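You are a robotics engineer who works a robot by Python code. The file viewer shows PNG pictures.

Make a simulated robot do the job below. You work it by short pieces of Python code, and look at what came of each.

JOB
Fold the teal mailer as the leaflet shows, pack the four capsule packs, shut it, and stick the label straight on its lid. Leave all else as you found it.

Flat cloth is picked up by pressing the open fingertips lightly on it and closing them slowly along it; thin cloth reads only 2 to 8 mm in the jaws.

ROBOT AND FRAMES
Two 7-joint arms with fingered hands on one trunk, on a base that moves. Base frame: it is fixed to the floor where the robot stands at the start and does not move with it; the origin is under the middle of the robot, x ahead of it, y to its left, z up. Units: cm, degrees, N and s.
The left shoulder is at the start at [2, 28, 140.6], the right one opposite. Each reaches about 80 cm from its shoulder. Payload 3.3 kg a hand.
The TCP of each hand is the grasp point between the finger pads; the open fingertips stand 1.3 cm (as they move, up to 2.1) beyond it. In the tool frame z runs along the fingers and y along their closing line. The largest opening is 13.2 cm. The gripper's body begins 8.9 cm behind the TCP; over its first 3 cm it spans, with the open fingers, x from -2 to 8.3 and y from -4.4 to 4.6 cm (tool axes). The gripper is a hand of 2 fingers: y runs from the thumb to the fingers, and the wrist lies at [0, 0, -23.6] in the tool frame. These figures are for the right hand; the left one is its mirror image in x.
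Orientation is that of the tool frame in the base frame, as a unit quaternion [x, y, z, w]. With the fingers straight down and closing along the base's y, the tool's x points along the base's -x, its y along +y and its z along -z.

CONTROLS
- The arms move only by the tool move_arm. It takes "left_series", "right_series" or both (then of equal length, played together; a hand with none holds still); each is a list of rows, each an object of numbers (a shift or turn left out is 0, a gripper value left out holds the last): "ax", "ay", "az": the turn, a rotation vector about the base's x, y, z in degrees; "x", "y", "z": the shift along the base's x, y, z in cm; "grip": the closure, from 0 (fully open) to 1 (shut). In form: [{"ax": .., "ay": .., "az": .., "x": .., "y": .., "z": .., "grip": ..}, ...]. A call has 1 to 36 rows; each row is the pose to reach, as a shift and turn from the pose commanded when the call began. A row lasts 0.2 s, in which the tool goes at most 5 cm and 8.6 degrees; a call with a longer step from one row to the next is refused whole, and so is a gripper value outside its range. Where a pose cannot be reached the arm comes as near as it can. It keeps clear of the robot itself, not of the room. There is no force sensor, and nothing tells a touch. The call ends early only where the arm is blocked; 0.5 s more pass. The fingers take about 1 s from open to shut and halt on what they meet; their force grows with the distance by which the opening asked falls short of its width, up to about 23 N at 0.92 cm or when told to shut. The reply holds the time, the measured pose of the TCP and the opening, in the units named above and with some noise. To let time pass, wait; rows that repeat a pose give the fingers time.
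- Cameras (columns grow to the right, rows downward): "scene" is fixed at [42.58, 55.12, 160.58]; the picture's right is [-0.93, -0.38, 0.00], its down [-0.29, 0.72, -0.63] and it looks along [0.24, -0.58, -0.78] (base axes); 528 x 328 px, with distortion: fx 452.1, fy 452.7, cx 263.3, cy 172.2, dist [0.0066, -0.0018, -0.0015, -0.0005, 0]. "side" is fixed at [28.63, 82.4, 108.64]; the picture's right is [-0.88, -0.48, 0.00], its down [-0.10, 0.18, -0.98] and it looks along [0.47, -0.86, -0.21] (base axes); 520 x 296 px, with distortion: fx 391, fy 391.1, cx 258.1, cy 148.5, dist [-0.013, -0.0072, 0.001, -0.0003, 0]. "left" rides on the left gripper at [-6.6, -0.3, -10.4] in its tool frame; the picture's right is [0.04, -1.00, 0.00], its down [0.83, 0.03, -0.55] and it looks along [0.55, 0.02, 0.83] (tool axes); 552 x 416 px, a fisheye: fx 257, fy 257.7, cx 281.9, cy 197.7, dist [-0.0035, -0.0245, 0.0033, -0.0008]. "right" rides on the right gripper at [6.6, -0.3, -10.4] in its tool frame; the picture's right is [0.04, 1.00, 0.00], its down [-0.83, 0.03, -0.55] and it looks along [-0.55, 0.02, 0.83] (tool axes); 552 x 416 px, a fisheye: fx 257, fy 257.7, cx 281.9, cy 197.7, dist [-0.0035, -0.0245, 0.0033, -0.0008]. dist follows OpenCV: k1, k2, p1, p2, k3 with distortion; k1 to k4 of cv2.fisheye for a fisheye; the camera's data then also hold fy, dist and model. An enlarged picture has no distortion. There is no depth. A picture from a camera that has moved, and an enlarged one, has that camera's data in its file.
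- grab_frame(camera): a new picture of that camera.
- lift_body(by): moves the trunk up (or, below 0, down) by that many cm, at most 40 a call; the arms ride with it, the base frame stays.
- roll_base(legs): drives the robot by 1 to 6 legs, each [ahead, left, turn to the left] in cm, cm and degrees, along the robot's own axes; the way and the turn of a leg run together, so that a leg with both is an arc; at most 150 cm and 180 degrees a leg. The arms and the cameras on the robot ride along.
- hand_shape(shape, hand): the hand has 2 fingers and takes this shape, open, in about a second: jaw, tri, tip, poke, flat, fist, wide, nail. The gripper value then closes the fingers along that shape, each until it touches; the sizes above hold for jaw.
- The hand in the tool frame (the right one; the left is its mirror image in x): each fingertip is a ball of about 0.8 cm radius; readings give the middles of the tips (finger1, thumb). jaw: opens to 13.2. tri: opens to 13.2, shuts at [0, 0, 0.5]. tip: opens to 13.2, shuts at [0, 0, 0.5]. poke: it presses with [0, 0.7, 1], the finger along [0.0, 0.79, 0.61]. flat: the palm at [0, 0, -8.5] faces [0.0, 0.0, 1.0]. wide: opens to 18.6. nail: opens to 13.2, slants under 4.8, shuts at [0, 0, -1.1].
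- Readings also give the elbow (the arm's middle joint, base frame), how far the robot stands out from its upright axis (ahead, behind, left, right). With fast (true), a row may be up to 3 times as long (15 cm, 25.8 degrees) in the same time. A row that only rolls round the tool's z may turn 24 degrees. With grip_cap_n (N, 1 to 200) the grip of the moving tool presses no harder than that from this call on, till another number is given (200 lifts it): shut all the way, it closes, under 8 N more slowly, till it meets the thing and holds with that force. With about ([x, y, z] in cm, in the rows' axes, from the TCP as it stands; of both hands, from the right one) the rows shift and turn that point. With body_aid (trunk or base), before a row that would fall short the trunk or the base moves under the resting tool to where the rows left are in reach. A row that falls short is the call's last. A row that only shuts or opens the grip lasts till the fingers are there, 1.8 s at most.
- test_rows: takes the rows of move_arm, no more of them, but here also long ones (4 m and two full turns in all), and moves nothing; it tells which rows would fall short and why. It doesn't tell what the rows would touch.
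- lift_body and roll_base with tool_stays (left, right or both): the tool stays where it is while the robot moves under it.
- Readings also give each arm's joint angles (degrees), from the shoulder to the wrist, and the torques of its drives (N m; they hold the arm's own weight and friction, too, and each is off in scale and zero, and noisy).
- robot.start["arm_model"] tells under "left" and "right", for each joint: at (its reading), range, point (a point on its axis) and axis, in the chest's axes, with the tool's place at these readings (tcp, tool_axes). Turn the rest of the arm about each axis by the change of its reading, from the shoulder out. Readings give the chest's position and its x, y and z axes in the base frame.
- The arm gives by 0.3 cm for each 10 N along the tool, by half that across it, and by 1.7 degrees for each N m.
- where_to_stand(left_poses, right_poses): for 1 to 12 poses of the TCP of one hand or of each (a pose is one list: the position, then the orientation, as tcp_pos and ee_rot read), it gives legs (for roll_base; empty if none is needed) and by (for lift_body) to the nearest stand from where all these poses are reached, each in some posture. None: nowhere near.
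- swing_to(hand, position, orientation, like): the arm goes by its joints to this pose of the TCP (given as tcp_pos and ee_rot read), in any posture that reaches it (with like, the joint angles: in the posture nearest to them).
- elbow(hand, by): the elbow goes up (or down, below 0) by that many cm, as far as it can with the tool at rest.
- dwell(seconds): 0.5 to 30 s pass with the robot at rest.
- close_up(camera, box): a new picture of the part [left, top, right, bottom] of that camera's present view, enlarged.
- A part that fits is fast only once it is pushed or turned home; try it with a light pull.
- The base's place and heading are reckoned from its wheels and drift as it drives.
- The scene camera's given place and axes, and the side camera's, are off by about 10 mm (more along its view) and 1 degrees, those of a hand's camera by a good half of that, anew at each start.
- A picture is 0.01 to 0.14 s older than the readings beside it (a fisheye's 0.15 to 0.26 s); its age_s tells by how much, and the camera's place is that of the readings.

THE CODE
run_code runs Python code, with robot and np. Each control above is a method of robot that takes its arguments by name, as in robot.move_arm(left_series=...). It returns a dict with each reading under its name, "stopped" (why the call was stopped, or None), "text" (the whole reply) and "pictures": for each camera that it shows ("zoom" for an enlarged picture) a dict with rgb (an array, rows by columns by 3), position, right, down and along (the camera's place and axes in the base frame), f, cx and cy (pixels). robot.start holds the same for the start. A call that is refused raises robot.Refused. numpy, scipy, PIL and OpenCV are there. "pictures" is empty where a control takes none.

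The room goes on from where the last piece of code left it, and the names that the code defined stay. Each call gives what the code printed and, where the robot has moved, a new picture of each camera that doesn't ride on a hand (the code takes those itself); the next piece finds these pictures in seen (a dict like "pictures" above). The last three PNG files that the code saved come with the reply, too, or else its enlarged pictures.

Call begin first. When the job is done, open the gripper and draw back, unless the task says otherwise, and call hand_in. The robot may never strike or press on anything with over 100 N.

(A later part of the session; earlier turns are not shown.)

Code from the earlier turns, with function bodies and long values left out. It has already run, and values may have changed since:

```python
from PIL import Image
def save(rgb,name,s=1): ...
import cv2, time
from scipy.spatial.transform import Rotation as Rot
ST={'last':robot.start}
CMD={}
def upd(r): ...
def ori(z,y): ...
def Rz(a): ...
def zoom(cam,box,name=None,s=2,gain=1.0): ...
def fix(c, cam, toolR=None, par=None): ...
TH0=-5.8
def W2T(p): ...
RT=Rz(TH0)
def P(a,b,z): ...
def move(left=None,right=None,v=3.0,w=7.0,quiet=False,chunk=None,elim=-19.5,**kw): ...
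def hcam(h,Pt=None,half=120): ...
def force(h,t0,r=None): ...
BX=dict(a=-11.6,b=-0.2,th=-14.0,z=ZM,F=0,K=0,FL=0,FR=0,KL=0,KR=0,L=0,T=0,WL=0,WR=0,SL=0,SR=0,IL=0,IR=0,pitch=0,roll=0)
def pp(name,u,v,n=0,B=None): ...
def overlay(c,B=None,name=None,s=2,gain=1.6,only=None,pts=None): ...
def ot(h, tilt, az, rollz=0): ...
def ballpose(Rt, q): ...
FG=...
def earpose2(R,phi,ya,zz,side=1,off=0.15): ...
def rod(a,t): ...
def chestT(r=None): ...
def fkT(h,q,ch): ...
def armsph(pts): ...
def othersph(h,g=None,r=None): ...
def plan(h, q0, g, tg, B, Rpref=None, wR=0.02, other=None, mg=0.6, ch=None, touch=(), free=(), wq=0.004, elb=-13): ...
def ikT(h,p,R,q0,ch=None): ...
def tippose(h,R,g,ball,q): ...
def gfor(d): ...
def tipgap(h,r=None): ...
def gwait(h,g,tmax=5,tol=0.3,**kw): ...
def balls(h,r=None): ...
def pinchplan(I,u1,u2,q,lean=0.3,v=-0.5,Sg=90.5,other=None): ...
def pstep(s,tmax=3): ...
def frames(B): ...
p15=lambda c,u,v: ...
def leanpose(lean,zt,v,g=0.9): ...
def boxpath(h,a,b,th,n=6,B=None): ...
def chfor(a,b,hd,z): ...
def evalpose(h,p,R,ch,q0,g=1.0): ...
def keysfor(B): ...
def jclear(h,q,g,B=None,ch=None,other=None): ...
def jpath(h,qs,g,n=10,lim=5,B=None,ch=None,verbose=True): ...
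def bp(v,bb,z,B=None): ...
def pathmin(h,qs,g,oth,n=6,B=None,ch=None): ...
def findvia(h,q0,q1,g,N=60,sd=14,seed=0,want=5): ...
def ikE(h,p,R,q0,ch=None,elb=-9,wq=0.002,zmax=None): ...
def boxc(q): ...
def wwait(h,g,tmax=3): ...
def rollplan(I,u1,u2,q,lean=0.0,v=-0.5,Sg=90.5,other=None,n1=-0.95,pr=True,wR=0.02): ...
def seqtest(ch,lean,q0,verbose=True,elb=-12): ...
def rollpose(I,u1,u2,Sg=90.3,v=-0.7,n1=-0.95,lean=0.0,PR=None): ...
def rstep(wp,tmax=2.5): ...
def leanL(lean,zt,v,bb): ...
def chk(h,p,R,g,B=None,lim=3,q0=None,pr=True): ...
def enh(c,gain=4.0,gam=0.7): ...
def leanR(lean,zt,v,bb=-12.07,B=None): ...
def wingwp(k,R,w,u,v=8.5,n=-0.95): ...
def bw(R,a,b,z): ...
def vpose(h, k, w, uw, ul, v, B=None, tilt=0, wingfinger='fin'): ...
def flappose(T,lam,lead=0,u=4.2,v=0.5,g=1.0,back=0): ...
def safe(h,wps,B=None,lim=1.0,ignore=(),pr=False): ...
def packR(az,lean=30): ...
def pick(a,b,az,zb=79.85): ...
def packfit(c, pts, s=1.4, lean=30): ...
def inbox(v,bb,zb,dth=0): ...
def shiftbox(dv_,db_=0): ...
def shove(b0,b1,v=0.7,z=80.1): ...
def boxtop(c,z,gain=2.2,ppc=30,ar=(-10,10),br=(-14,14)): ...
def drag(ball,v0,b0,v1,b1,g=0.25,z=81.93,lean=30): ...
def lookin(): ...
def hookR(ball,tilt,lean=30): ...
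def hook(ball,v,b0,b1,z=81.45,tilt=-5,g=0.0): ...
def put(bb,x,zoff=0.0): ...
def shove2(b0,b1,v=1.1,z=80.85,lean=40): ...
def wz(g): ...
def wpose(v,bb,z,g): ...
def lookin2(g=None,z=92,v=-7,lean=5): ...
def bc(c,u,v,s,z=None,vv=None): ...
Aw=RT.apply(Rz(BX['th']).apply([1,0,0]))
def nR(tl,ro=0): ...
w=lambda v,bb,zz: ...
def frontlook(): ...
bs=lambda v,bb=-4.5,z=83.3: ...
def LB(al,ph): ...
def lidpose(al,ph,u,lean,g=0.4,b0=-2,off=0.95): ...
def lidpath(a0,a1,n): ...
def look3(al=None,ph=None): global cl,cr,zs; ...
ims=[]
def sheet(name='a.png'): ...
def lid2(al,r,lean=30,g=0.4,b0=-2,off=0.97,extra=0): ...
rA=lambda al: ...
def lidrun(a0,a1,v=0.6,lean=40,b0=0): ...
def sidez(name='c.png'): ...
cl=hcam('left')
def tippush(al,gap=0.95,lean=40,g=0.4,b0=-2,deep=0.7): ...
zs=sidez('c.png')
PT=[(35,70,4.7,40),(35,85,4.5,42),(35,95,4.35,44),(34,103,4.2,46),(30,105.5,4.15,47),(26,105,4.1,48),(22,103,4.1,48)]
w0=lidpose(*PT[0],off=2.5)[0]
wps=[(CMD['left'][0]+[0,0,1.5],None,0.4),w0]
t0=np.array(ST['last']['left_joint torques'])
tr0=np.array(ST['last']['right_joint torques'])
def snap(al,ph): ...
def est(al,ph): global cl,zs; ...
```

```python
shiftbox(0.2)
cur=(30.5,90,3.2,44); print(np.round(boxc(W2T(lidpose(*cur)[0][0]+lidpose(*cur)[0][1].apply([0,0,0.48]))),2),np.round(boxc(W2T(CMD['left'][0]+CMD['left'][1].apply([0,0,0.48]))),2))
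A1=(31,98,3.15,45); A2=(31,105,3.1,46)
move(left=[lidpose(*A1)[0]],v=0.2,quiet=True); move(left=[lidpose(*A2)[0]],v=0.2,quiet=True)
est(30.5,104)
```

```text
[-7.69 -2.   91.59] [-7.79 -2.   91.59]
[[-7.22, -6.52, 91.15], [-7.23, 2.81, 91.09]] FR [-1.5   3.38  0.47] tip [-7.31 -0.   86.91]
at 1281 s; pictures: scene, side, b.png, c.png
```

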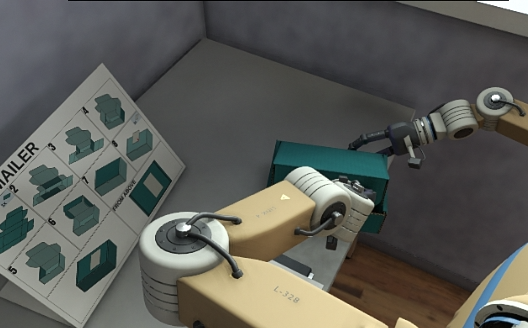

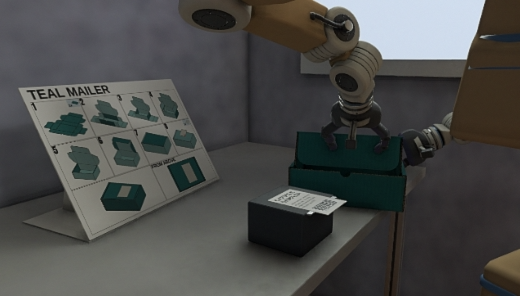

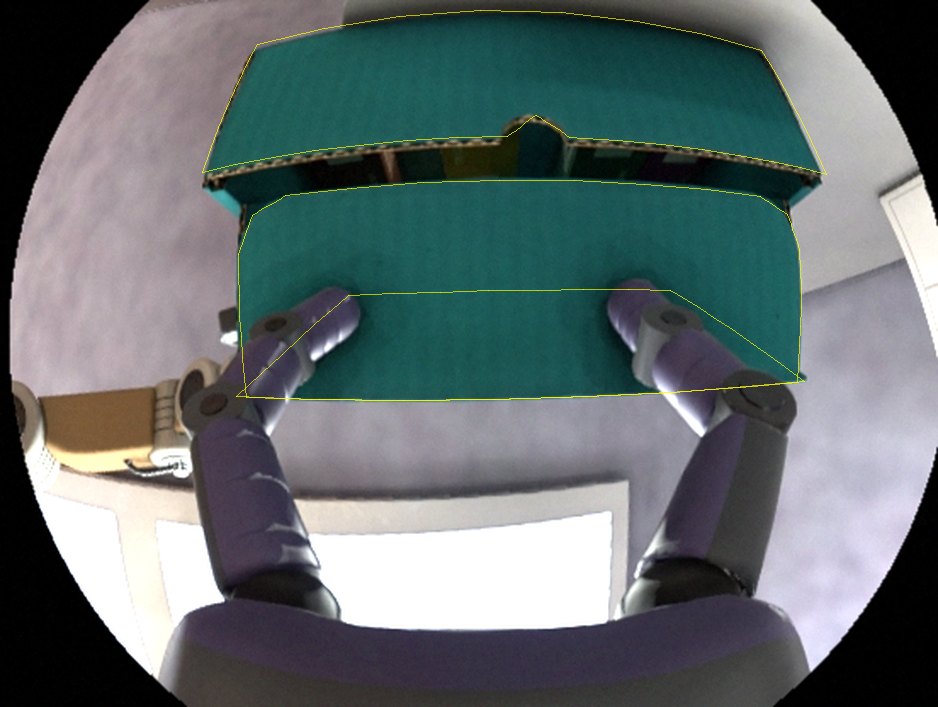

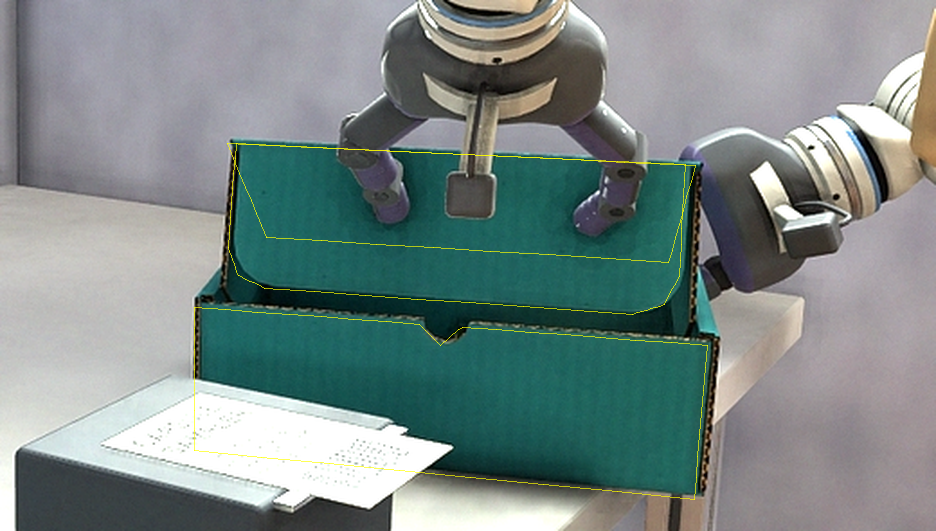

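```python
A3=(27,106,3.2,46); A4=(22,105,3.3,46)
q=safe('left',[lidpose(*A4)[0]],B=LB(22,105),ignore=('T','L'),lim=0.5)
move(left=lidpath(A2,A3,2)+lidpath(A3,A4,3),v=0.3,quiet=True)
est(22.5,104)
```

```text
safe? left e 0.00 q [79, 28, -107, 114, -25, -42, 15] {'F': (1.9, 'thuT'), 'L': (1.1, 'fin2'), 'T': (-0.2, 'finT')}
[[-7.91, -6.6, 88.57], [-7.89, 2.84, 88.5]] FR [-1.58  3.32  0.49] tip [-7.28 -0.   84.77]
at 1284 s; pictures: scene, side, b.png, c.png
```

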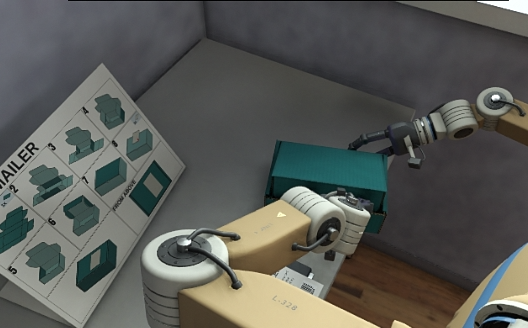

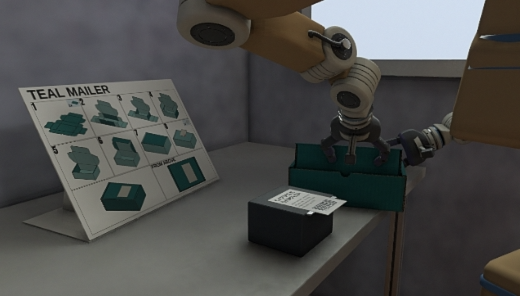

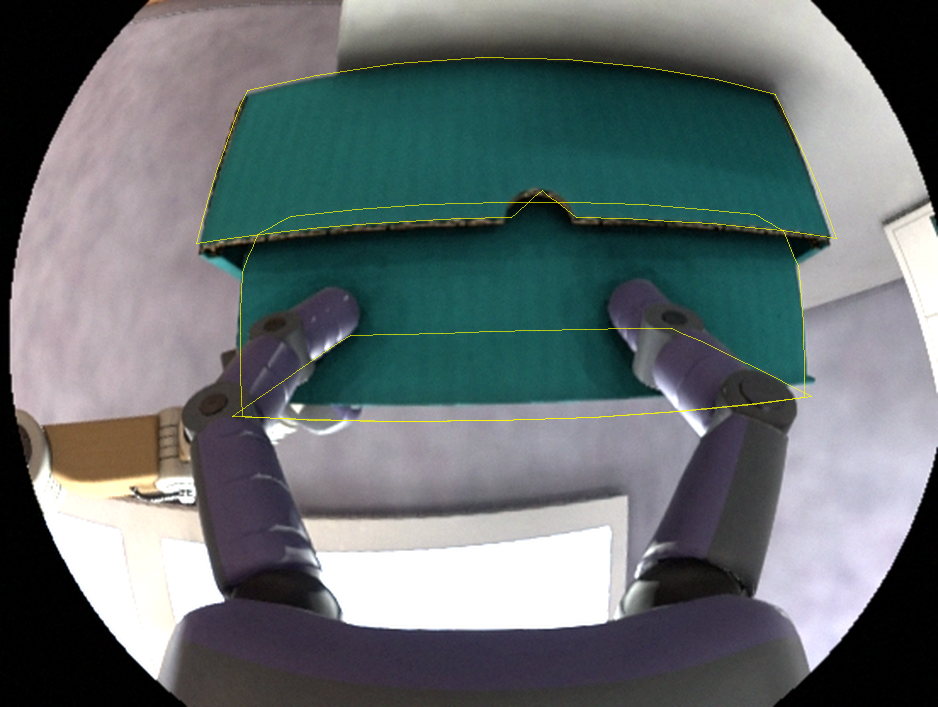

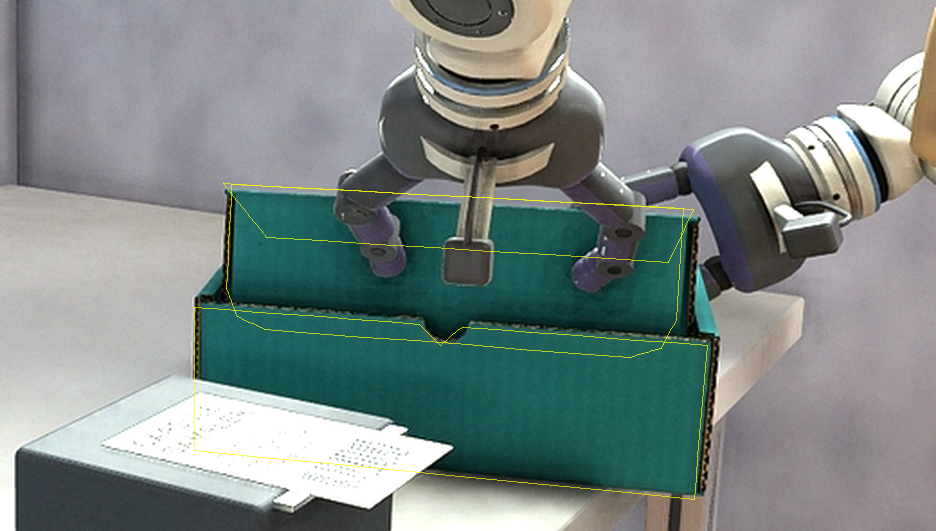

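```python
p,R=CMD['left']
wps=[(p-1.5*Aw+[0,0,0.5],R,0.4),(p-2*Aw+[0,0,6.5],packR(BX['th'],40),0.4),lid2(22,13.6,32,b0=0,extra=2.5)]
safe('left',wps[1:],B=LB(21,98),ignore=('T','L'),lim=0.2)
move(left=wps,v=0.8,quiet=True)
zs=fix(zoom('side',[280,100,420,220]),'side'); overlay(zs,LB(21,98),name='a.png',s=1.6,gain=2.6,only=('F','L'))
move(left=[lid2(23,13.6,32,b0=0)],v=0.5,quiet=True); t0=np.array(ST['last']['left_joint torques'])
def pressto(als,r=13.6,lean=32,b0=0,lim=0.25):
    for a in als:
        move(left=[lid2(a,r,lean,b0=b0)],v=0.4,quiet=True); bl=np.array([boxc(b) for b in balls('left')]); want=boxc(W2T(CMD['left'][0]+CMD['left'][1].apply([0,0,0.48])))
        f=force('left',t0); print(a,f,np.round(bl[:,2]-want[2],2),np.round(bl[:,2],2))
        if (bl[:,2]-want[2]).mean()>lim: break
pressto((17,12,9,7.5,6,4))
zs=sidez('c.png')
```

```text
safe? left e 0.00 q [96, 14, -101, 97, -54, -16, 35] {'L': (1.1, 'thuT'), 'T': (0.7, 'thuT')}
17 [-0.22  0.86  0.58] [ 0.12 -0.07] [91.07 90.88]
12 [-1.01  1.15 -1.38] [0.21 0.05] [90.04 89.88]
9 [-0.29  0.53 -2.  ] [ 0.07 -0.09] [89.21 89.04]
7.5 [-1.43  1.08 -1.52] [0.13 0.  ] [88.91 88.79]
6 [-0.63 -0.16 -1.49] [-0.08 -0.16] [88.36 88.27]
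4 [-0.25 -0.31 -1.7 ] [-0.06 -0.12] [87.91 87.84]
at 1295 s; pictures: scene, side, a.png, c.png
```

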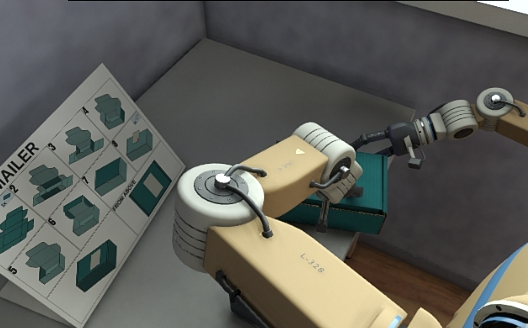

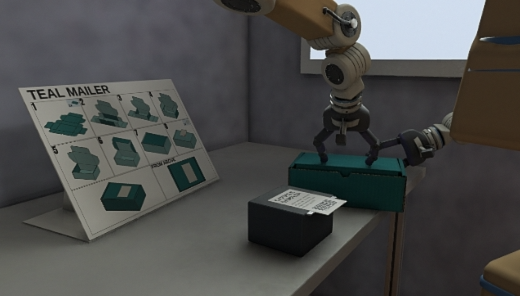

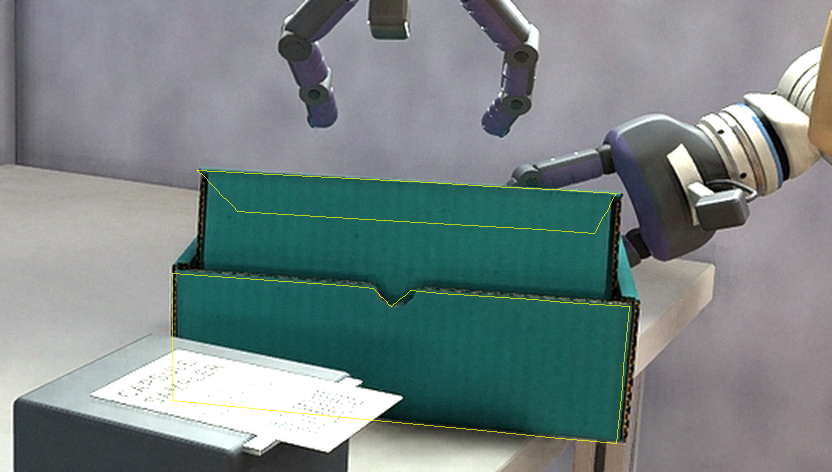

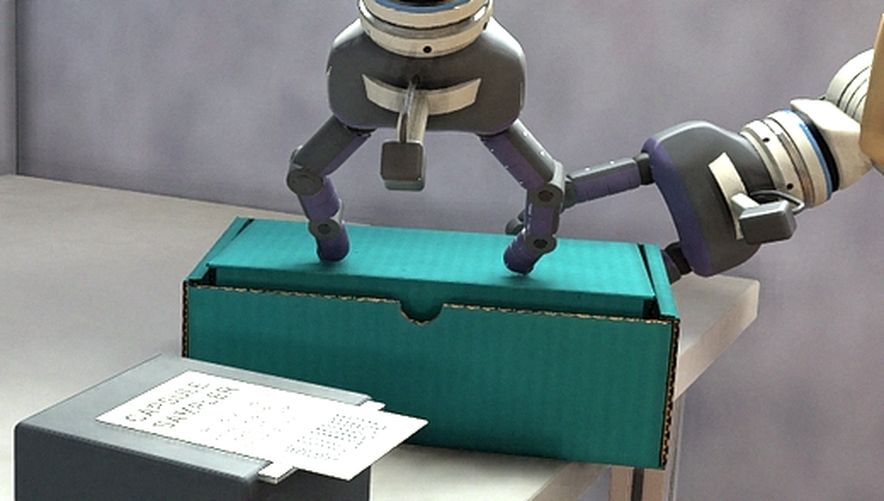

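```python
pressto((2,1,0,-0.7,-1.3),lim=0.1)
upd(robot.dwell(seconds=1.0)); zs=sidez('a.png')
p,R=CMD['left']; move(left=[(p+[0,0,1.5],R,0.4)],v=0.3,quiet=True); move(left=[(bp(-7,0,96),packR(BX['th'],20),0.1)],v=1.2,quiet=True)
upd(robot.dwell(seconds=3.0)); zs=sidez('c.png')
BX.update(L=180-BX['K'],T=88,WL=90,WR=89)
cl=hcam('left'); overlay(cl,name='b.png',s=1.6,gain=1.8,only=('F','L','PL','PR'))
```

```text
2 [-0.63  0.32 -2.67] [-0.09 -0.14] [87.4  87.35]
1 [-0.66 -0.45 -2.63] [ 0.08 -0.01] [87.33 87.24]
0 [-0.25 -1.57 -3.16] [ 0.02 -0.07] [87.04 86.95]
-0.7 [-0.05 -1.07 -2.63] [-0.16 -0.25] [86.7 86.6]
-1.3 [-0.08 -0.43 -3.64] [-0.05 -0.15] [86.66 86.56]
at 1305 s; pictures: scene, side, a.png, c.png, b.png
```

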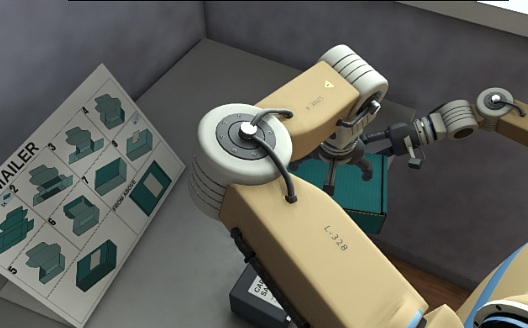

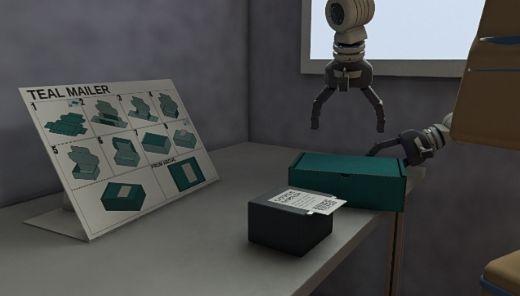

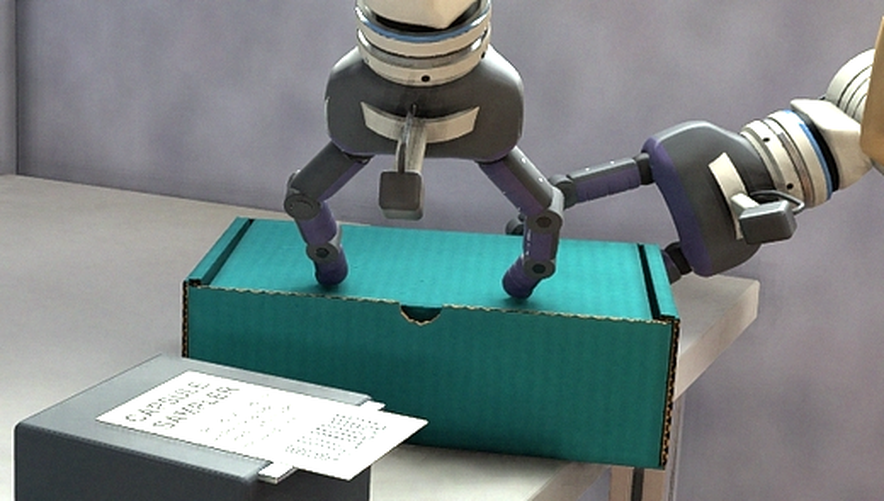

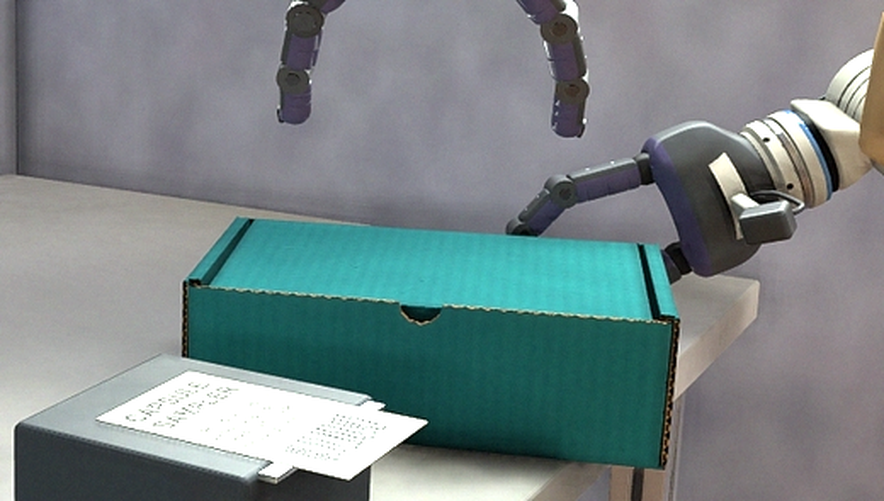

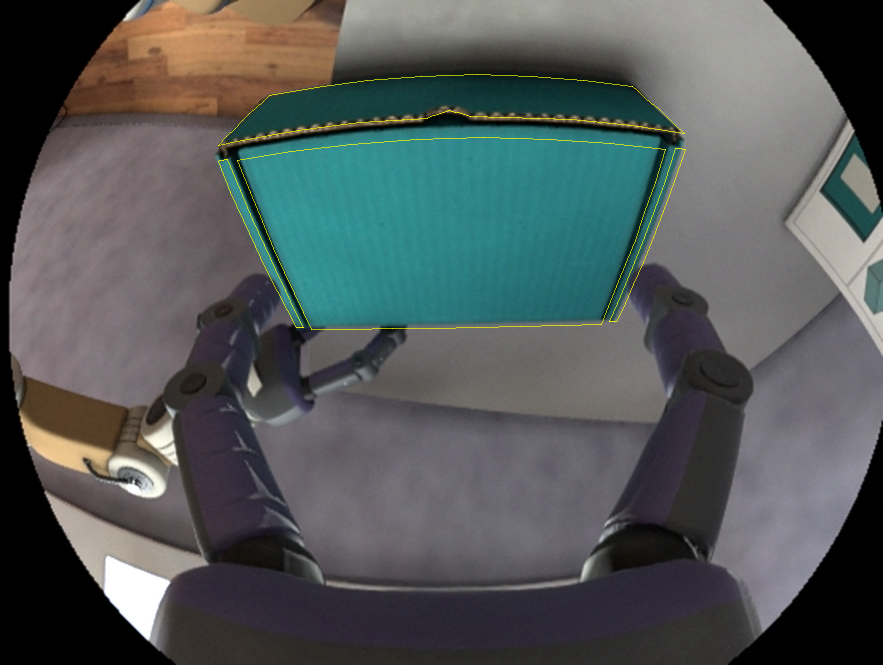

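```python
za=fix(zoom('side',[140,115,225,205]),'side'); save(np.clip(za['rgb']*1.8,0,255),'a.png',1.8)
zb_=zoom('scene',[100,105,190,230]); save(np.clip(zb_['rgb']*1.6,0,255),'b.png',1.8)
zc=robot.close_up(camera='left',box=[470,60,552,220])['pictures']['zoom']; save(np.clip(zc['rgb']*1.3,0,255),'c.png',1.6)
```

```text
at 1305 s; pictures: a.png, b.png, c.png
```

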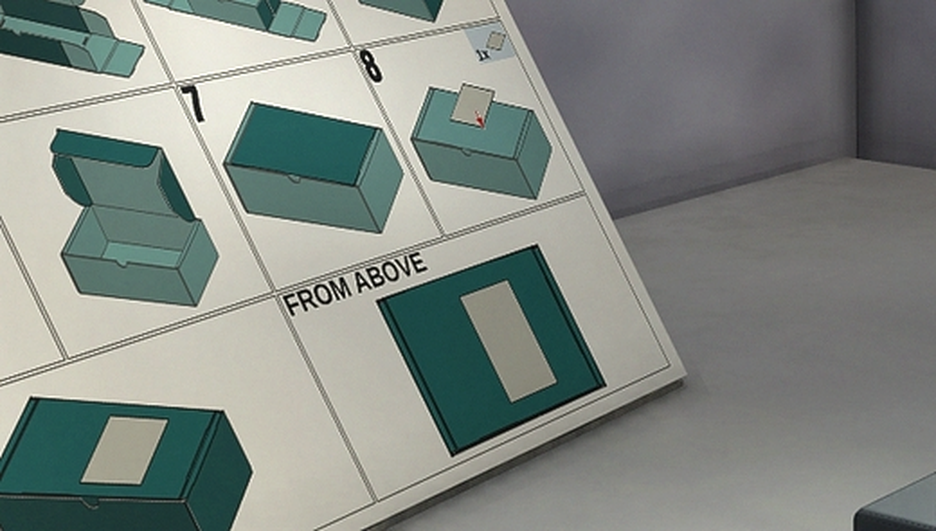

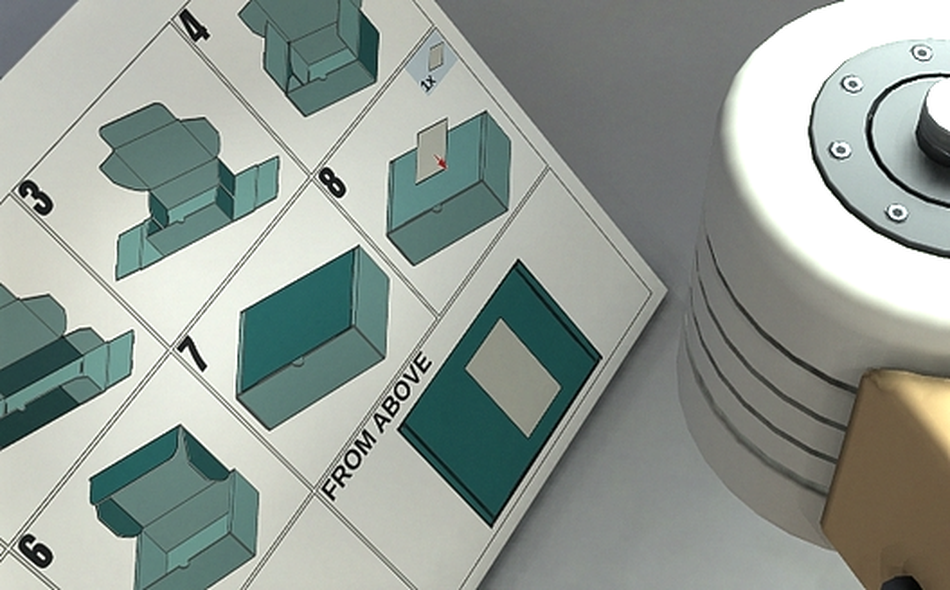

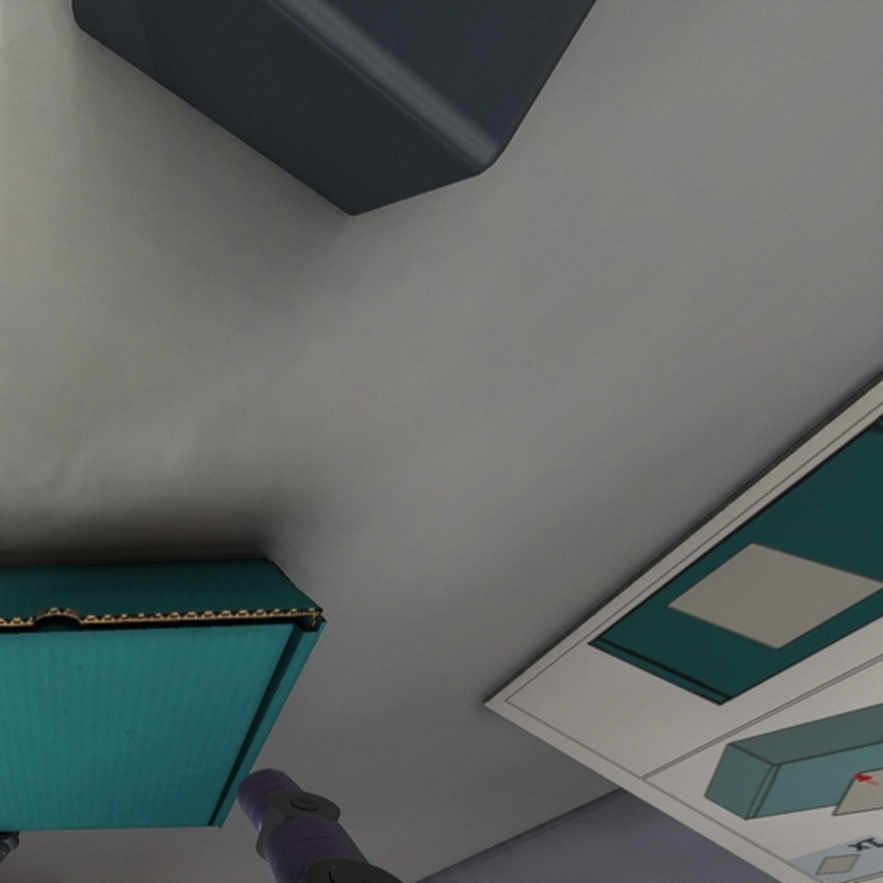

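```python
za=zoom('side',[160,154,212,198]); save(np.clip(za['rgb']*1.9,0,255),'a.png',2.0)
zb_=zoom('scene',[122,156,176,222]); save(np.clip(zb_['rgb']*1.7,0,255),'b.png',2.0)
zc=zoom('side',[96,178,150,216]); save(np.clip(zc['rgb']*1.9,0,255),'c.png',2.0)
print(za['rgb'].shape,zb_['rgb'].shape)
```

```text
(295, 520, 3) (328, 528, 3)
at 1305 s; pictures: a.png, b.png, c.png
```

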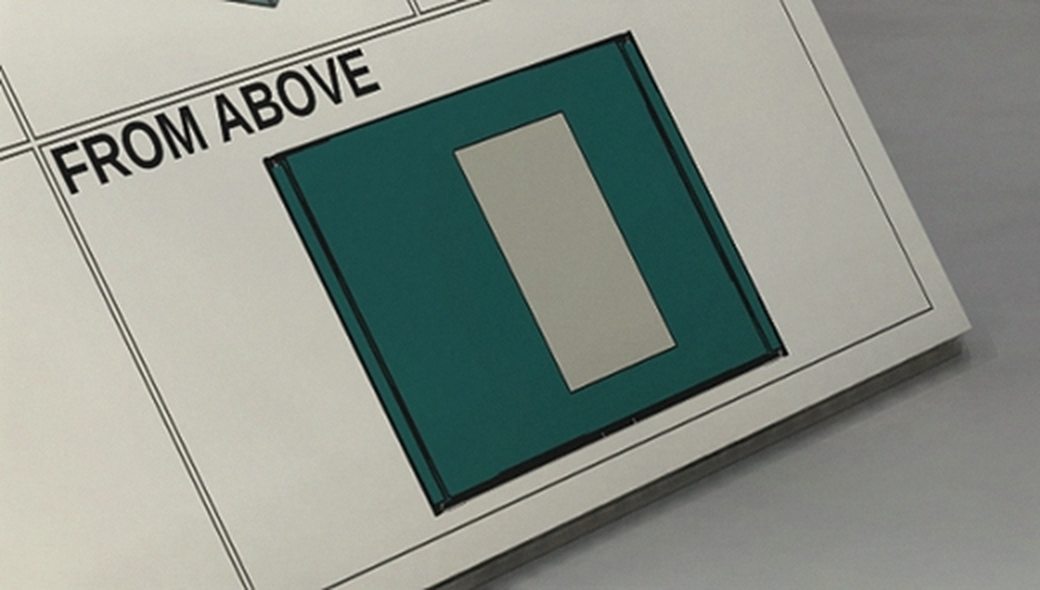

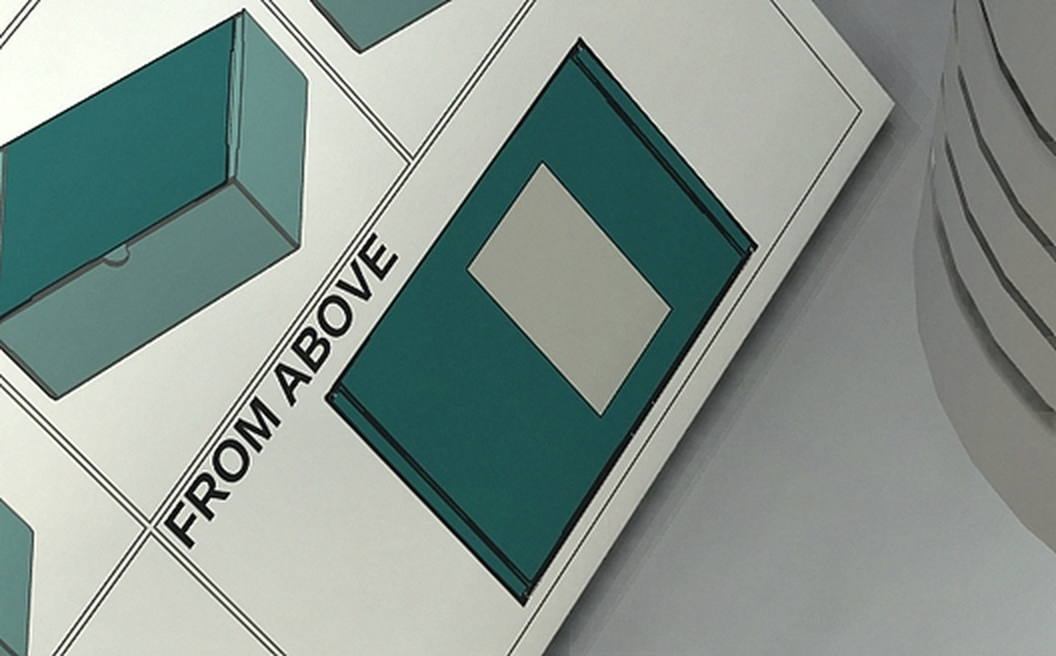

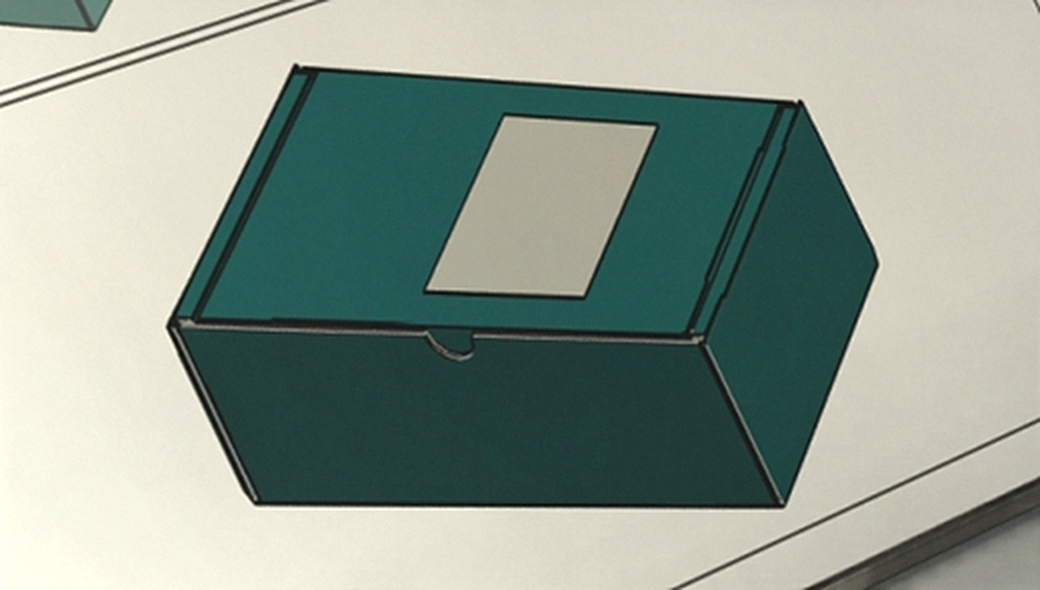

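```python
dst=np.float32([[-12.5,8.1],[12.5,8.1],[12.5,-8.1],[-12.5,-8.1]])
for nm,bx,lb in (('side',[(265,160),(630,33),(786,354),(437,514)],[(454,151),(563,112),(676,345),(571,392)]),('scene',[(327,399),(580,39),(756,246),(524,604)],[(467,269),(542,161),(672,310),(601,417)]),('iso',[(296,67),(801,102),(705,344),(169,326)],[(503,114),(659,125),(585,298),(425,292)])):
    H=cv2.getPerspectiveTransform(np.float32(bx),dst); L=cv2.perspectiveTransform(np.float32([lb]),H)[0]; print(nm,np.round(L,2).tolist(),'centre',np.round(L.mean(0),2))
zs=fix(zoom('side',[255,175,360,235]),'side'); save(np.clip(zs['rgb']*1.4,0,255),'a.png',2.0)
```

```text
side [[-1.7699999809265137, 5.78000020980835], [5.860000133514404, 5.760000228881836], [5.849999904632568, -5.710000038146973], [-1.7799999713897705, -5.730000019073486]] centre [2.04 0.02]
scene [[-1.7599999904632568, 5.809999942779541], [5.829999923706055, 5.809999942779541], [5.800000190734863, -5.840000152587891], [-1.7899999618530273, -5.789999961853027]] centre [ 2.02 -0.  ]
iso [[-1.9800000190734863, 5.980000019073486], [5.789999961853027, 5.920000076293945], [5.730000019073486, -5.480000019073486], [-1.8899999856948853, -5.5]] centre [1.91 0.23]
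at 1305 s; pictures: a.png
```

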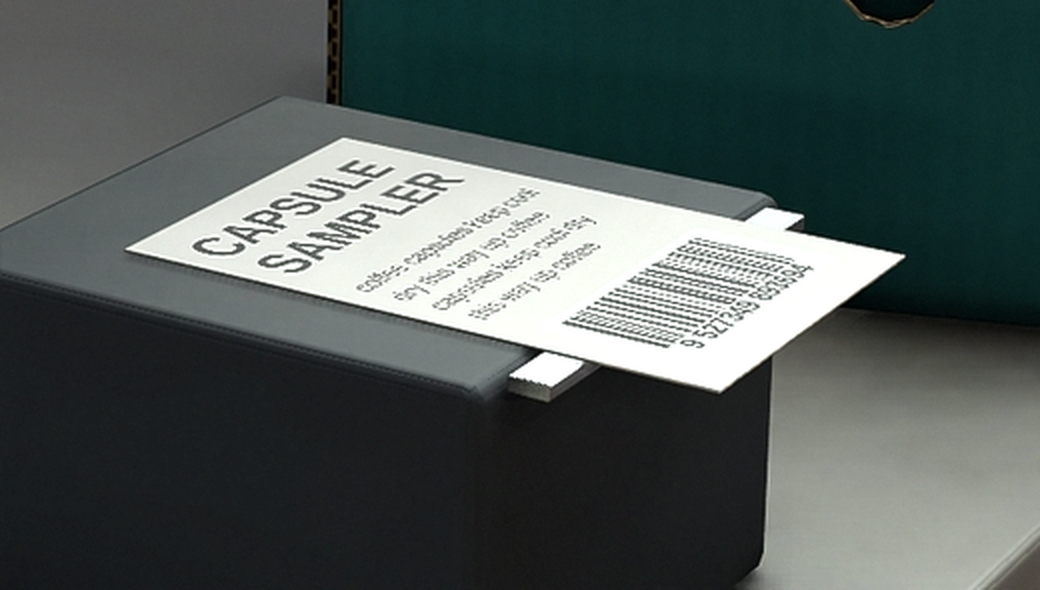

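```python
print({k:np.round(v,2).tolist() for k,v in FG.items() if k in (0.5,0.75,1.0,1)})
def labR(az,pitch,up=-1):
    z=np.array([np.cos(np.radians(az))*np.cos(np.radians(pitch)),np.sin(np.radians(az))*np.cos(np.radians(pitch)),-np.sin(np.radians(pitch))])
    return RT*ori(z,[0,0,up])
BX['L']=180-BX['K']+1.3
for up_ in (-1,1):
  for th_ in (14,18,22):
    R=labR(BX['th'],th_,up_); q=bp(5.78-10.6*np.cos(np.radians(th_)),-2.03,86.2+10.6*np.sin(np.radians(th_)))
    print(up_,th_); chk('left',q-R.apply([0,0,0.5]),R,1.0)
print('pick')
for up_ in (-1,1):
  for az in (0,-20,-40):
    R=labR(az,0,up_); print(up_,az); chk('left',P(-26.6,40.3,85.7)-R.apply([0,0,0.5]),R,0.75)
R=labR(0,0,-1); print(robot.where_to_stand(left_poses=[list(map(float,np.r_[P(-27,40.3,85.7),R.as_quat()])),list(map(float,np.r_[P(-33,40.3,85.7),R.as_quat()]))])['text'])
print([l for l in ST['last']['text'].split('\n') if 'stands' in l or 'out' in l])
```

```text
{0.5: [[[3.0, -9.0], [6.0, -5.0], [5.4, -1.6], [4.05, 0.5]], [[-3.2, -9.0], [-5.9, -5.1], [-4.6, -2.0], [-4.1, 0.5]]], 0.75: [[[3.0, -9.0], [5.1, -4.6], [3.9, -1.3], [2.4, 0.45]], [[-3.2, -9.0], [-5.1, -4.8], [-3.2, -1.8], [-2.5, 0.45]]], 1: [[[3.0, -9.0], [4.0, -4.4], [2.6, -1.2], [0.65, 0.45]], [[-3.2, -9.0], [-3.9, -4.4], [-1.8, -1.7], [-0.6, 0.42]]]}
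-1 14
   [-20.2  17.   88.9] q [61, 26, -126, 100, 48, -28, -122] e 0.01 elb [-20.  59. 108.] {'F': 'fin1 -0.7', 'L': 'fin1 -0.2', 'T': 'fin1 -0.2', 'label': 'j5 2.5'}
-1 18
   [-20.1  16.8  89.6] q [68, 25, -129, 105, 43, -34, -116] e 0.01 elb [-19.  58. 110.] {'F': 'fin1 0.2', 'L': 'fin1 0.7', 'T': 'fin1 0.7'}
-1 22
   [-20.1  16.5  90.4] q [74, 25, -129, 108, 35, -39, -109] e 0.01 elb [-18.  57. 113.] {'F': 'fin1 1.2', 'L': 'fin1 1.6', 'T': 'fin1 1.6'}
1 14
   [-20.2  17.   88.9] q [36, 32, -86, 103, 23, -20, 41] e 0.00 elb [-26.  64. 101.] {'F': 'thu1 -0.3', 'L': 'thu1 0.5', 'T': 'thu1 0.5', 'label': 'j5 2.6'}
1 18
   [-20.1  16.8  89.6] q [41, 32, -89, 106, 20, -27, 46] e 0.00 elb [-24.  64. 103.] {'F': 'thu1 0.7', 'L': 'thu1 1.3', 'T': 'thu1 1.3'}
1 22
   [-20.1  16.5  90.4] q [47, 33, -91, 109, 14, -34, 52] e 0.00 elb [-22.  63. 105.] {'F': 'thu1 1.6', 'L': 'thu1 2.2', 'T': 'thu1 2.2'}
pick
-1 0
   [-27.1  40.3  85.7] q [64, 10, -143, 112, 0, -115, -28] e 12.92 elb [-21.  52. 107.] {'table': 'fin2 -0.7', 'disp': 'thu1 -0.9', 'label': 'thu1 -0.9', 'trunk': 'wrist -2.6'}
-1 -20
   [-27.1  40.5  85.7] q [68, 10, -147, 121, -18, -115, -15] e 10.96 elb [-20.  51. 109.] {'table': 'fin2 1.3', 'disp': 'fin2 -0.9', 'label': 'thu2 -0.8', 'trunk': 'wrist 0.5'}
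-1 -40
   [-27.   40.6  85.7] q [71, 12, -147, 127, -43, -115, -1] e 10.26 elb [-19.  52. 111.] {'disp': 'finT -0.6', 'label': 'thuT 0.3'}
1 0
   [-27.1  40.3  85.7] q [64, 10, -143, 112, 0, -115, 152] e 12.92 elb [-21.  52. 107.] {'table': 'thu1 -0.3', 'disp': 'fin2 -0.9', 'label': 'fin1 -0.9', 'trunk': 'wrist -2.6'}
1 -20
   [-27.1  40.5  85.7] q [68, 10, -147, 121, -18, -115, 165] e 10.96 elb [-20.  51. 109.] {'table': 'thu1 1.8', 'disp': 'thu2 -0.8', 'label': 'fin2 -0.8', 'trunk': 'wrist 0.5'}
1 -40
   [-27.   40.6  85.7] q [-19, 34, -72, 104, 66, 19, 18] e 0.00 elb [-46.  76.  98.] {'disp': 'thuT 2.3', 'label': 'thuT 0.8', 'trunk': 'cam 1.8'}
legs: [[7.5, -7.5, 0.0]]
by: 0.0
['stands out: [53.2, 29.4, 36.2, 43.3]']
at 1305 s; pictures: scene, side
```

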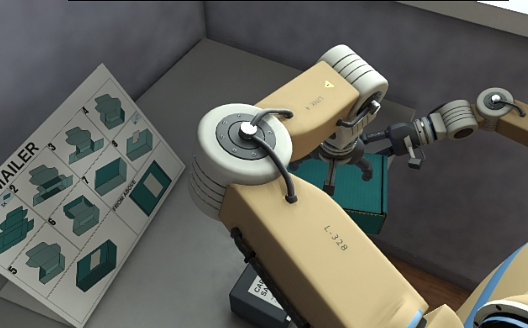

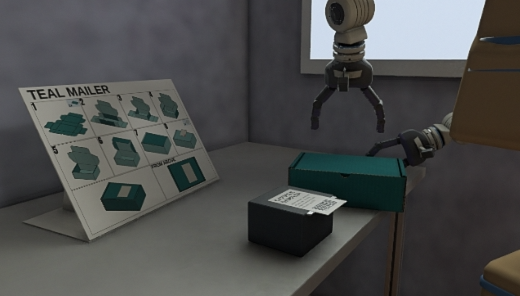

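```python
print('start',W2T([0,0,0]),'TH0',TH0,'now',W2T(list(ST['last']['robot x, y, heading'][:2])+[0]),ST['last']['robot x, y, heading'])
ch0=chestT(); print(ch0)
for da,db,dz in ((-10,0,0),(-15,0,0),(-20,0,0),(-15,-8,0),(-20,-8,0),(-15,0,-8)):
    ch=(ch0[0]+[da,db,dz],ch0[1])
    for az in (0,-15):
        R=labR(az,0,1); out=[]
        for a in (-26.6,-32):
            p=P(a,40.3,85.7)-R.apply([0,0,0.5]); q,t=ikE('left',p,R,[0,15,-30,90,20,-20,40],ch=ch); o=jclear('left',q,0.75,None,ch)[0]; out.append(t+' trunk %.1f'%o['trunk'][0])
        print(da,db,dz,az,out)
```

```text
start [-70.39  12.85   0.  ] TH0 -5.8 now [-60.22  35.7    0.  ] [12.42, 21.7, -32.4]
(array([-59.02,  35.24, 122.71]), array([[ 0.89,  0.45,  0.02],
       [-0.45,  0.89, -0.01],
       [-0.02,  0.  ,  1.  ]]))
-10 0 0 0 ['q [-17, -7, -40, 87, 67, 21, 4] e 0.00 elb [-64.  58.  95.] trunk -6.0', 'q [-25, -10, -42, 88, 68, 28, 4] e 0.00 elb [-68.  58.  96.] trunk -6.0']
-10 0 0 -15 ['q [-23, 7, -39, 98, 52, 17, 5] e 0.00 elb [-63.  66.  95.] trunk -1.9', 'q [-29, 4, -43, 99, 55, 24, 3] e 0.00 elb [-66.  66.  97.] trunk -4.2']
-15 0 0 0 ['q [-11, -5, -37, 85, 64, 15, 5] e 0.00 elb [-65.  57.  94.] trunk -4.2', 'q [-18, -7, -40, 88, 67, 21, 4] e 0.00 elb [-69.  58.  95.] trunk -6.0']
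-15 0 0 -15 ['q [-16, 9, -36, 96, 50, 11, 8] e 0.00 elb [-65.  65.  94.] trunk 0.3', 'q [-23, 7, -40, 99, 53, 17, 5] e 0.00 elb [-68.  66.  95.] trunk -2.1']
-20 0 0 0 ['q [-4, -4, -33, 81, 61, 11, 7] e 0.00 elb [-67.  57.  94.] trunk -0.6', 'q [-11, -5, -37, 85, 65, 15, 5] e 0.00 elb [-70.  58.  94.] trunk -4.6']
-20 0 0 -15 ['q [-9, 11, -34, 91, 47, 7, 12] e 0.00 elb [-66.  64.  94.] trunk 3.2', 'q [-17, 9, -37, 96, 50, 12, 8] e 0.00 elb [-70.  65.  94.] trunk 0.1']
-15 -8 0 0 ['q [-20, 5, -31, 97, 59, 13, 8] e 0.00 elb [-67.  56.  95.] trunk -0.2', 'q [-27, 2, -34, 99, 61, 20, 7] e 0.00 elb [-71.  57.  96.] trunk -2.6']
-15 -8 0 -15 ['q [-25, 18, -30, 102, 47, 12, 16] e 0.00 elb [-66.  63.  96.] trunk 7.3', 'q [-32, 16, -33, 105, 50, 18, 12] e 0.00 elb [-69.  64.  98.] trunk 4.8']
-20 -8 0 0 ['q [-13, 7, -29, 92, 57, 8, 11] e 0.00 elb [-68.  56.  94.] trunk 2.4', 'q [-21, 4, -31, 97, 59, 14, 8] e 0.00 elb [-72.  56.  95.] trunk -0.4']
-20 -8 0 -15 ['q [-18, 21, -27, 97, 45, 8, 19] e 0.00 elb [-67.  63.  96.] trunk 9.6', 'q [-26, 18, -30, 102, 48, 13, 15] e 0.00 elb [-71.  63.  97.] trunk 7.1']
-15 0 -8 0 ['q [-15, -5, -38, 108, 61, 8, -14] e 0.00 elb [-67.  58.  86.] trunk -4.7', 'q [-21, -6, -45, 111, 65, 15, -15] e 0.00 elb [-70.  59.  87.] trunk -6.0']
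-15 0 -8 -15 ['q [-20, 9, -34, 117, 46, 0, -7] e 0.00 elb [-66.  66.  87.] trunk 0.5', 'q [-29, 6, -39, 120, 47, 8, -11] e 0.00 elb [-71.  67.  88.] trunk -1.7']
at 1305 s; pictures: none, as the robot has not moved
```

```python
def chAt(a,b,hd,z=None): return (np.array([a,b,ch0[0][2] if z is None else z]),Rz(hd).as_matrix())
def placepose(th_,raz=0,d=10.6,dz=0):
    # label frame: x along its length toward the far end, tilted down by th_
    Lr=Rz(BX['th'])*Rot.from_euler('y',th_,degrees=True); R=RT*Lr*RT.inv()*labR(raz,0,1)
    q=bp(5.78-d*np.cos(np.radians(th_)),-2.03,86.2+dz+d*np.sin(np.radians(th_))); return q-R.apply([0,0,0.5]),R
for a,b,hd in ((-70,23,-10),(-72,22,-5),(-70,25,-5),(-72,26,-15),(-68,24,0)):
    ch=chAt(a,b,hd); print('stand',a,b,hd)
    for raz in (0,-12):
        R=labR(raz,0,1); out=[]
        for aa in (-26.6,-31):
            p=P(aa,40.3,85.7)-R.apply([0,0,0.5]); q,t=ikE('left',p,R,[0,15,-30,90,20,-20,40],ch=ch); o=jclear('left',q,0.75,None,ch)[0]; out.append(t+' trunk %.1f'%o['trunk'][0])
        p,R=placepose(17,raz); q,t=ikE('left',p,R,[41,32,-89,106,20,-27,46],ch=ch); o=jclear('left',q,1,None,ch)[0]
        print('  ',raz,out,'\n      place',t,{k:'%s %.1f'%(l,d) for k,(d,l) in o.items() if d<4 and k not in 'FLT'})
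    for tilt,az in ((50,20),(55,10)):
        R=ot('right',tilt,az,180); q,t=ikE('right',ballpose(R,W2T(bp(5,-2,87.1))),R,[30,20,-20,63,-54,-1,-70],ch=ch); print('   right',tilt,az,t)
```

```text
stand -70 23 -10
   0 ['q [-18, 9, -38, 96, 50, 12, 7] e 0.00 elb [-70.  54.  94.] trunk 0.0', 'q [-25, 9, -39, 100, 51, 16, 6] e 0.00 elb [-73.  55.  95.] trunk -0.7'] 
      place q [54, 31, -89, 80, 1, 8, 59] e 0.00 elb [-40.  59. 107.] {}
   -12 ['q [-19, 20, -36, 100, 39, 11, 14] e 0.00 elb [-69.  60.  96.] trunk 6.3', 'q [-26, 20, -38, 103, 42, 15, 12] e 0.00 elb [-72.  61.  97.] trunk 5.5'] 
      place q [60, 27, -93, 65, -4, 29, 62] e 0.00 elb [-39.  57. 109.] {}
   right 50 20 q [27, 6, -27, 86, -28, -53, -59] e 0.00 elb [-58.  -9.  98.]
   right 55 10 q [24, 7, -40, 90, 1, -53, -65] e 0.00 elb [-60.  -9.  97.]
stand -72 22 -5
   0 ['q [-11, 10, -39, 92, 45, 9, 9] e 0.00 elb [-71.  53.  94.] trunk 0.4', 'q [-18, 10, -40, 97, 47, 12, 7] e 0.00 elb [-75.  54.  95.] trunk -0.1'] 
      place q [58, 23, -90, 67, -3, 17, 60] e 0.00 elb [-44.  56. 108.] {}
   -12 ['q [-12, 21, -38, 95, 34, 9, 16] e 0.00 elb [-71.  59.  95.] trunk 6.7', 'q [-19, 21, -38, 100, 37, 12, 14] e 0.00 elb [-74.  59.  96.] trunk 6.3'] 
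      place q [63, 15, -97, 46, -4, 42, 64] e 0.00 elb [-42.  52. 109.] {}
   right 50 20 q [25, 6, -23, 87, -25, -55, -62] e 0.00 elb [-58.  -9.  98.]
   right 55 10 q [23, 7, -37, 90, 5, -53, -68] e 0.00 elb [-60.  -9.  97.]
stand -70 25 -5
   0 ['q [-13, 6, -42, 91, 48, 11, 6] e 0.00 elb [-70.  54.  94.] trunk -2.8', 'q [-20, 6, -43, 96, 49, 15, 4] e 0.00 elb [-74.  55.  95.] trunk -3.2'] 
      place q [56, 21, -90, 70, -2, 11, 59] e 0.00 elb [-42.  58. 107.] {}
   -12 ['q [-13, 17, -41, 96, 37, 10, 12] e 0.00 elb [-70.  60.  95.] trunk 3.6', 'q [-20, 18, -42, 101, 39, 13, 9] e 0.00 elb [-73.  61.  95.] trunk 3.2'] 
      place q [62, 14, -95, 52, -5, 35, 63] e 0.00 elb [-40.  55. 109.] {}
   right 50 20 q [22, 12, -21, 94, -33, -54, -54] e 0.00 elb [-58.  -9.  97.]
   right 55 10 q [19, 13, -34, 97, 0, -54, -64] e 0.00 elb [-60.  -9.  96.]
stand -72 26 -15
   0 ['q [-16, 5, -37, 94, 53, 12, 7] e 0.00 elb [-69.  55.  94.] trunk -1.6', 'q [-23, 5, -39, 97, 55, 17, 5] e 0.00 elb [-72.  56.  95.] trunk -2.7'] 
      place q [53, 32, -87, 79, 2, 6, 60] e 0.00 elb [-39.  60. 107.] {}
   -12 ['q [-19, 17, -36, 99, 43, 11, 12] e 0.00 elb [-68.  61.  95.] trunk 4.7', 'q [-25, 16, -38, 102, 45, 15, 10] e 0.00 elb [-71.  62.  96.] trunk 3.5'] 
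      place q [59, 28, -91, 64, -3, 27, 63] e 0.00 elb [-38.  58. 109.] {}
   right 50 20 q [37, 4, -31, 72, -32, -45, -57] e 0.00 elb [-59.  -7. 101.]
   right 55 10 q [30, 3, -37, 78, -9, -47, -64] e 0.00 elb [-62.  -6.  99.]
stand -68 24 0
   0 ['q [-13, 7, -44, 92, 45, 11, 5] e 0.00 elb [-71.  54.  94.] trunk -2.8', 'q [-20, 8, -45, 96, 46, 15, 3] e 0.00 elb [-74.  54.  95.] trunk -2.8'] 
      place q [57, 17, -91, 70, -3, 13, 58] e 0.00 elb [-42.  58. 107.] {}
   -12 ['q [-13, 18, -43, 96, 34, 10, 12] e 0.00 elb [-70.  59.  95.] trunk 3.5', 'q [-20, 19, -44, 101, 36, 13, 9] e 0.00 elb [-74.  60.  96.] trunk 3.3'] 
      place q [63, 10, -97, 51, -6, 36, 63] e 0.00 elb [-41.  55. 109.] {}
   right 50 20 q [13, 12, -14, 105, -32, -59, -57] e 0.00 elb [-57.  -9.  95.]
   right 55 10 q [9, 13, -31, 107, 11, -57, -75] e 0.00 elb [-59.  -9.  95.]
at 1305 s; pictures: none, as the robot has not moved
```

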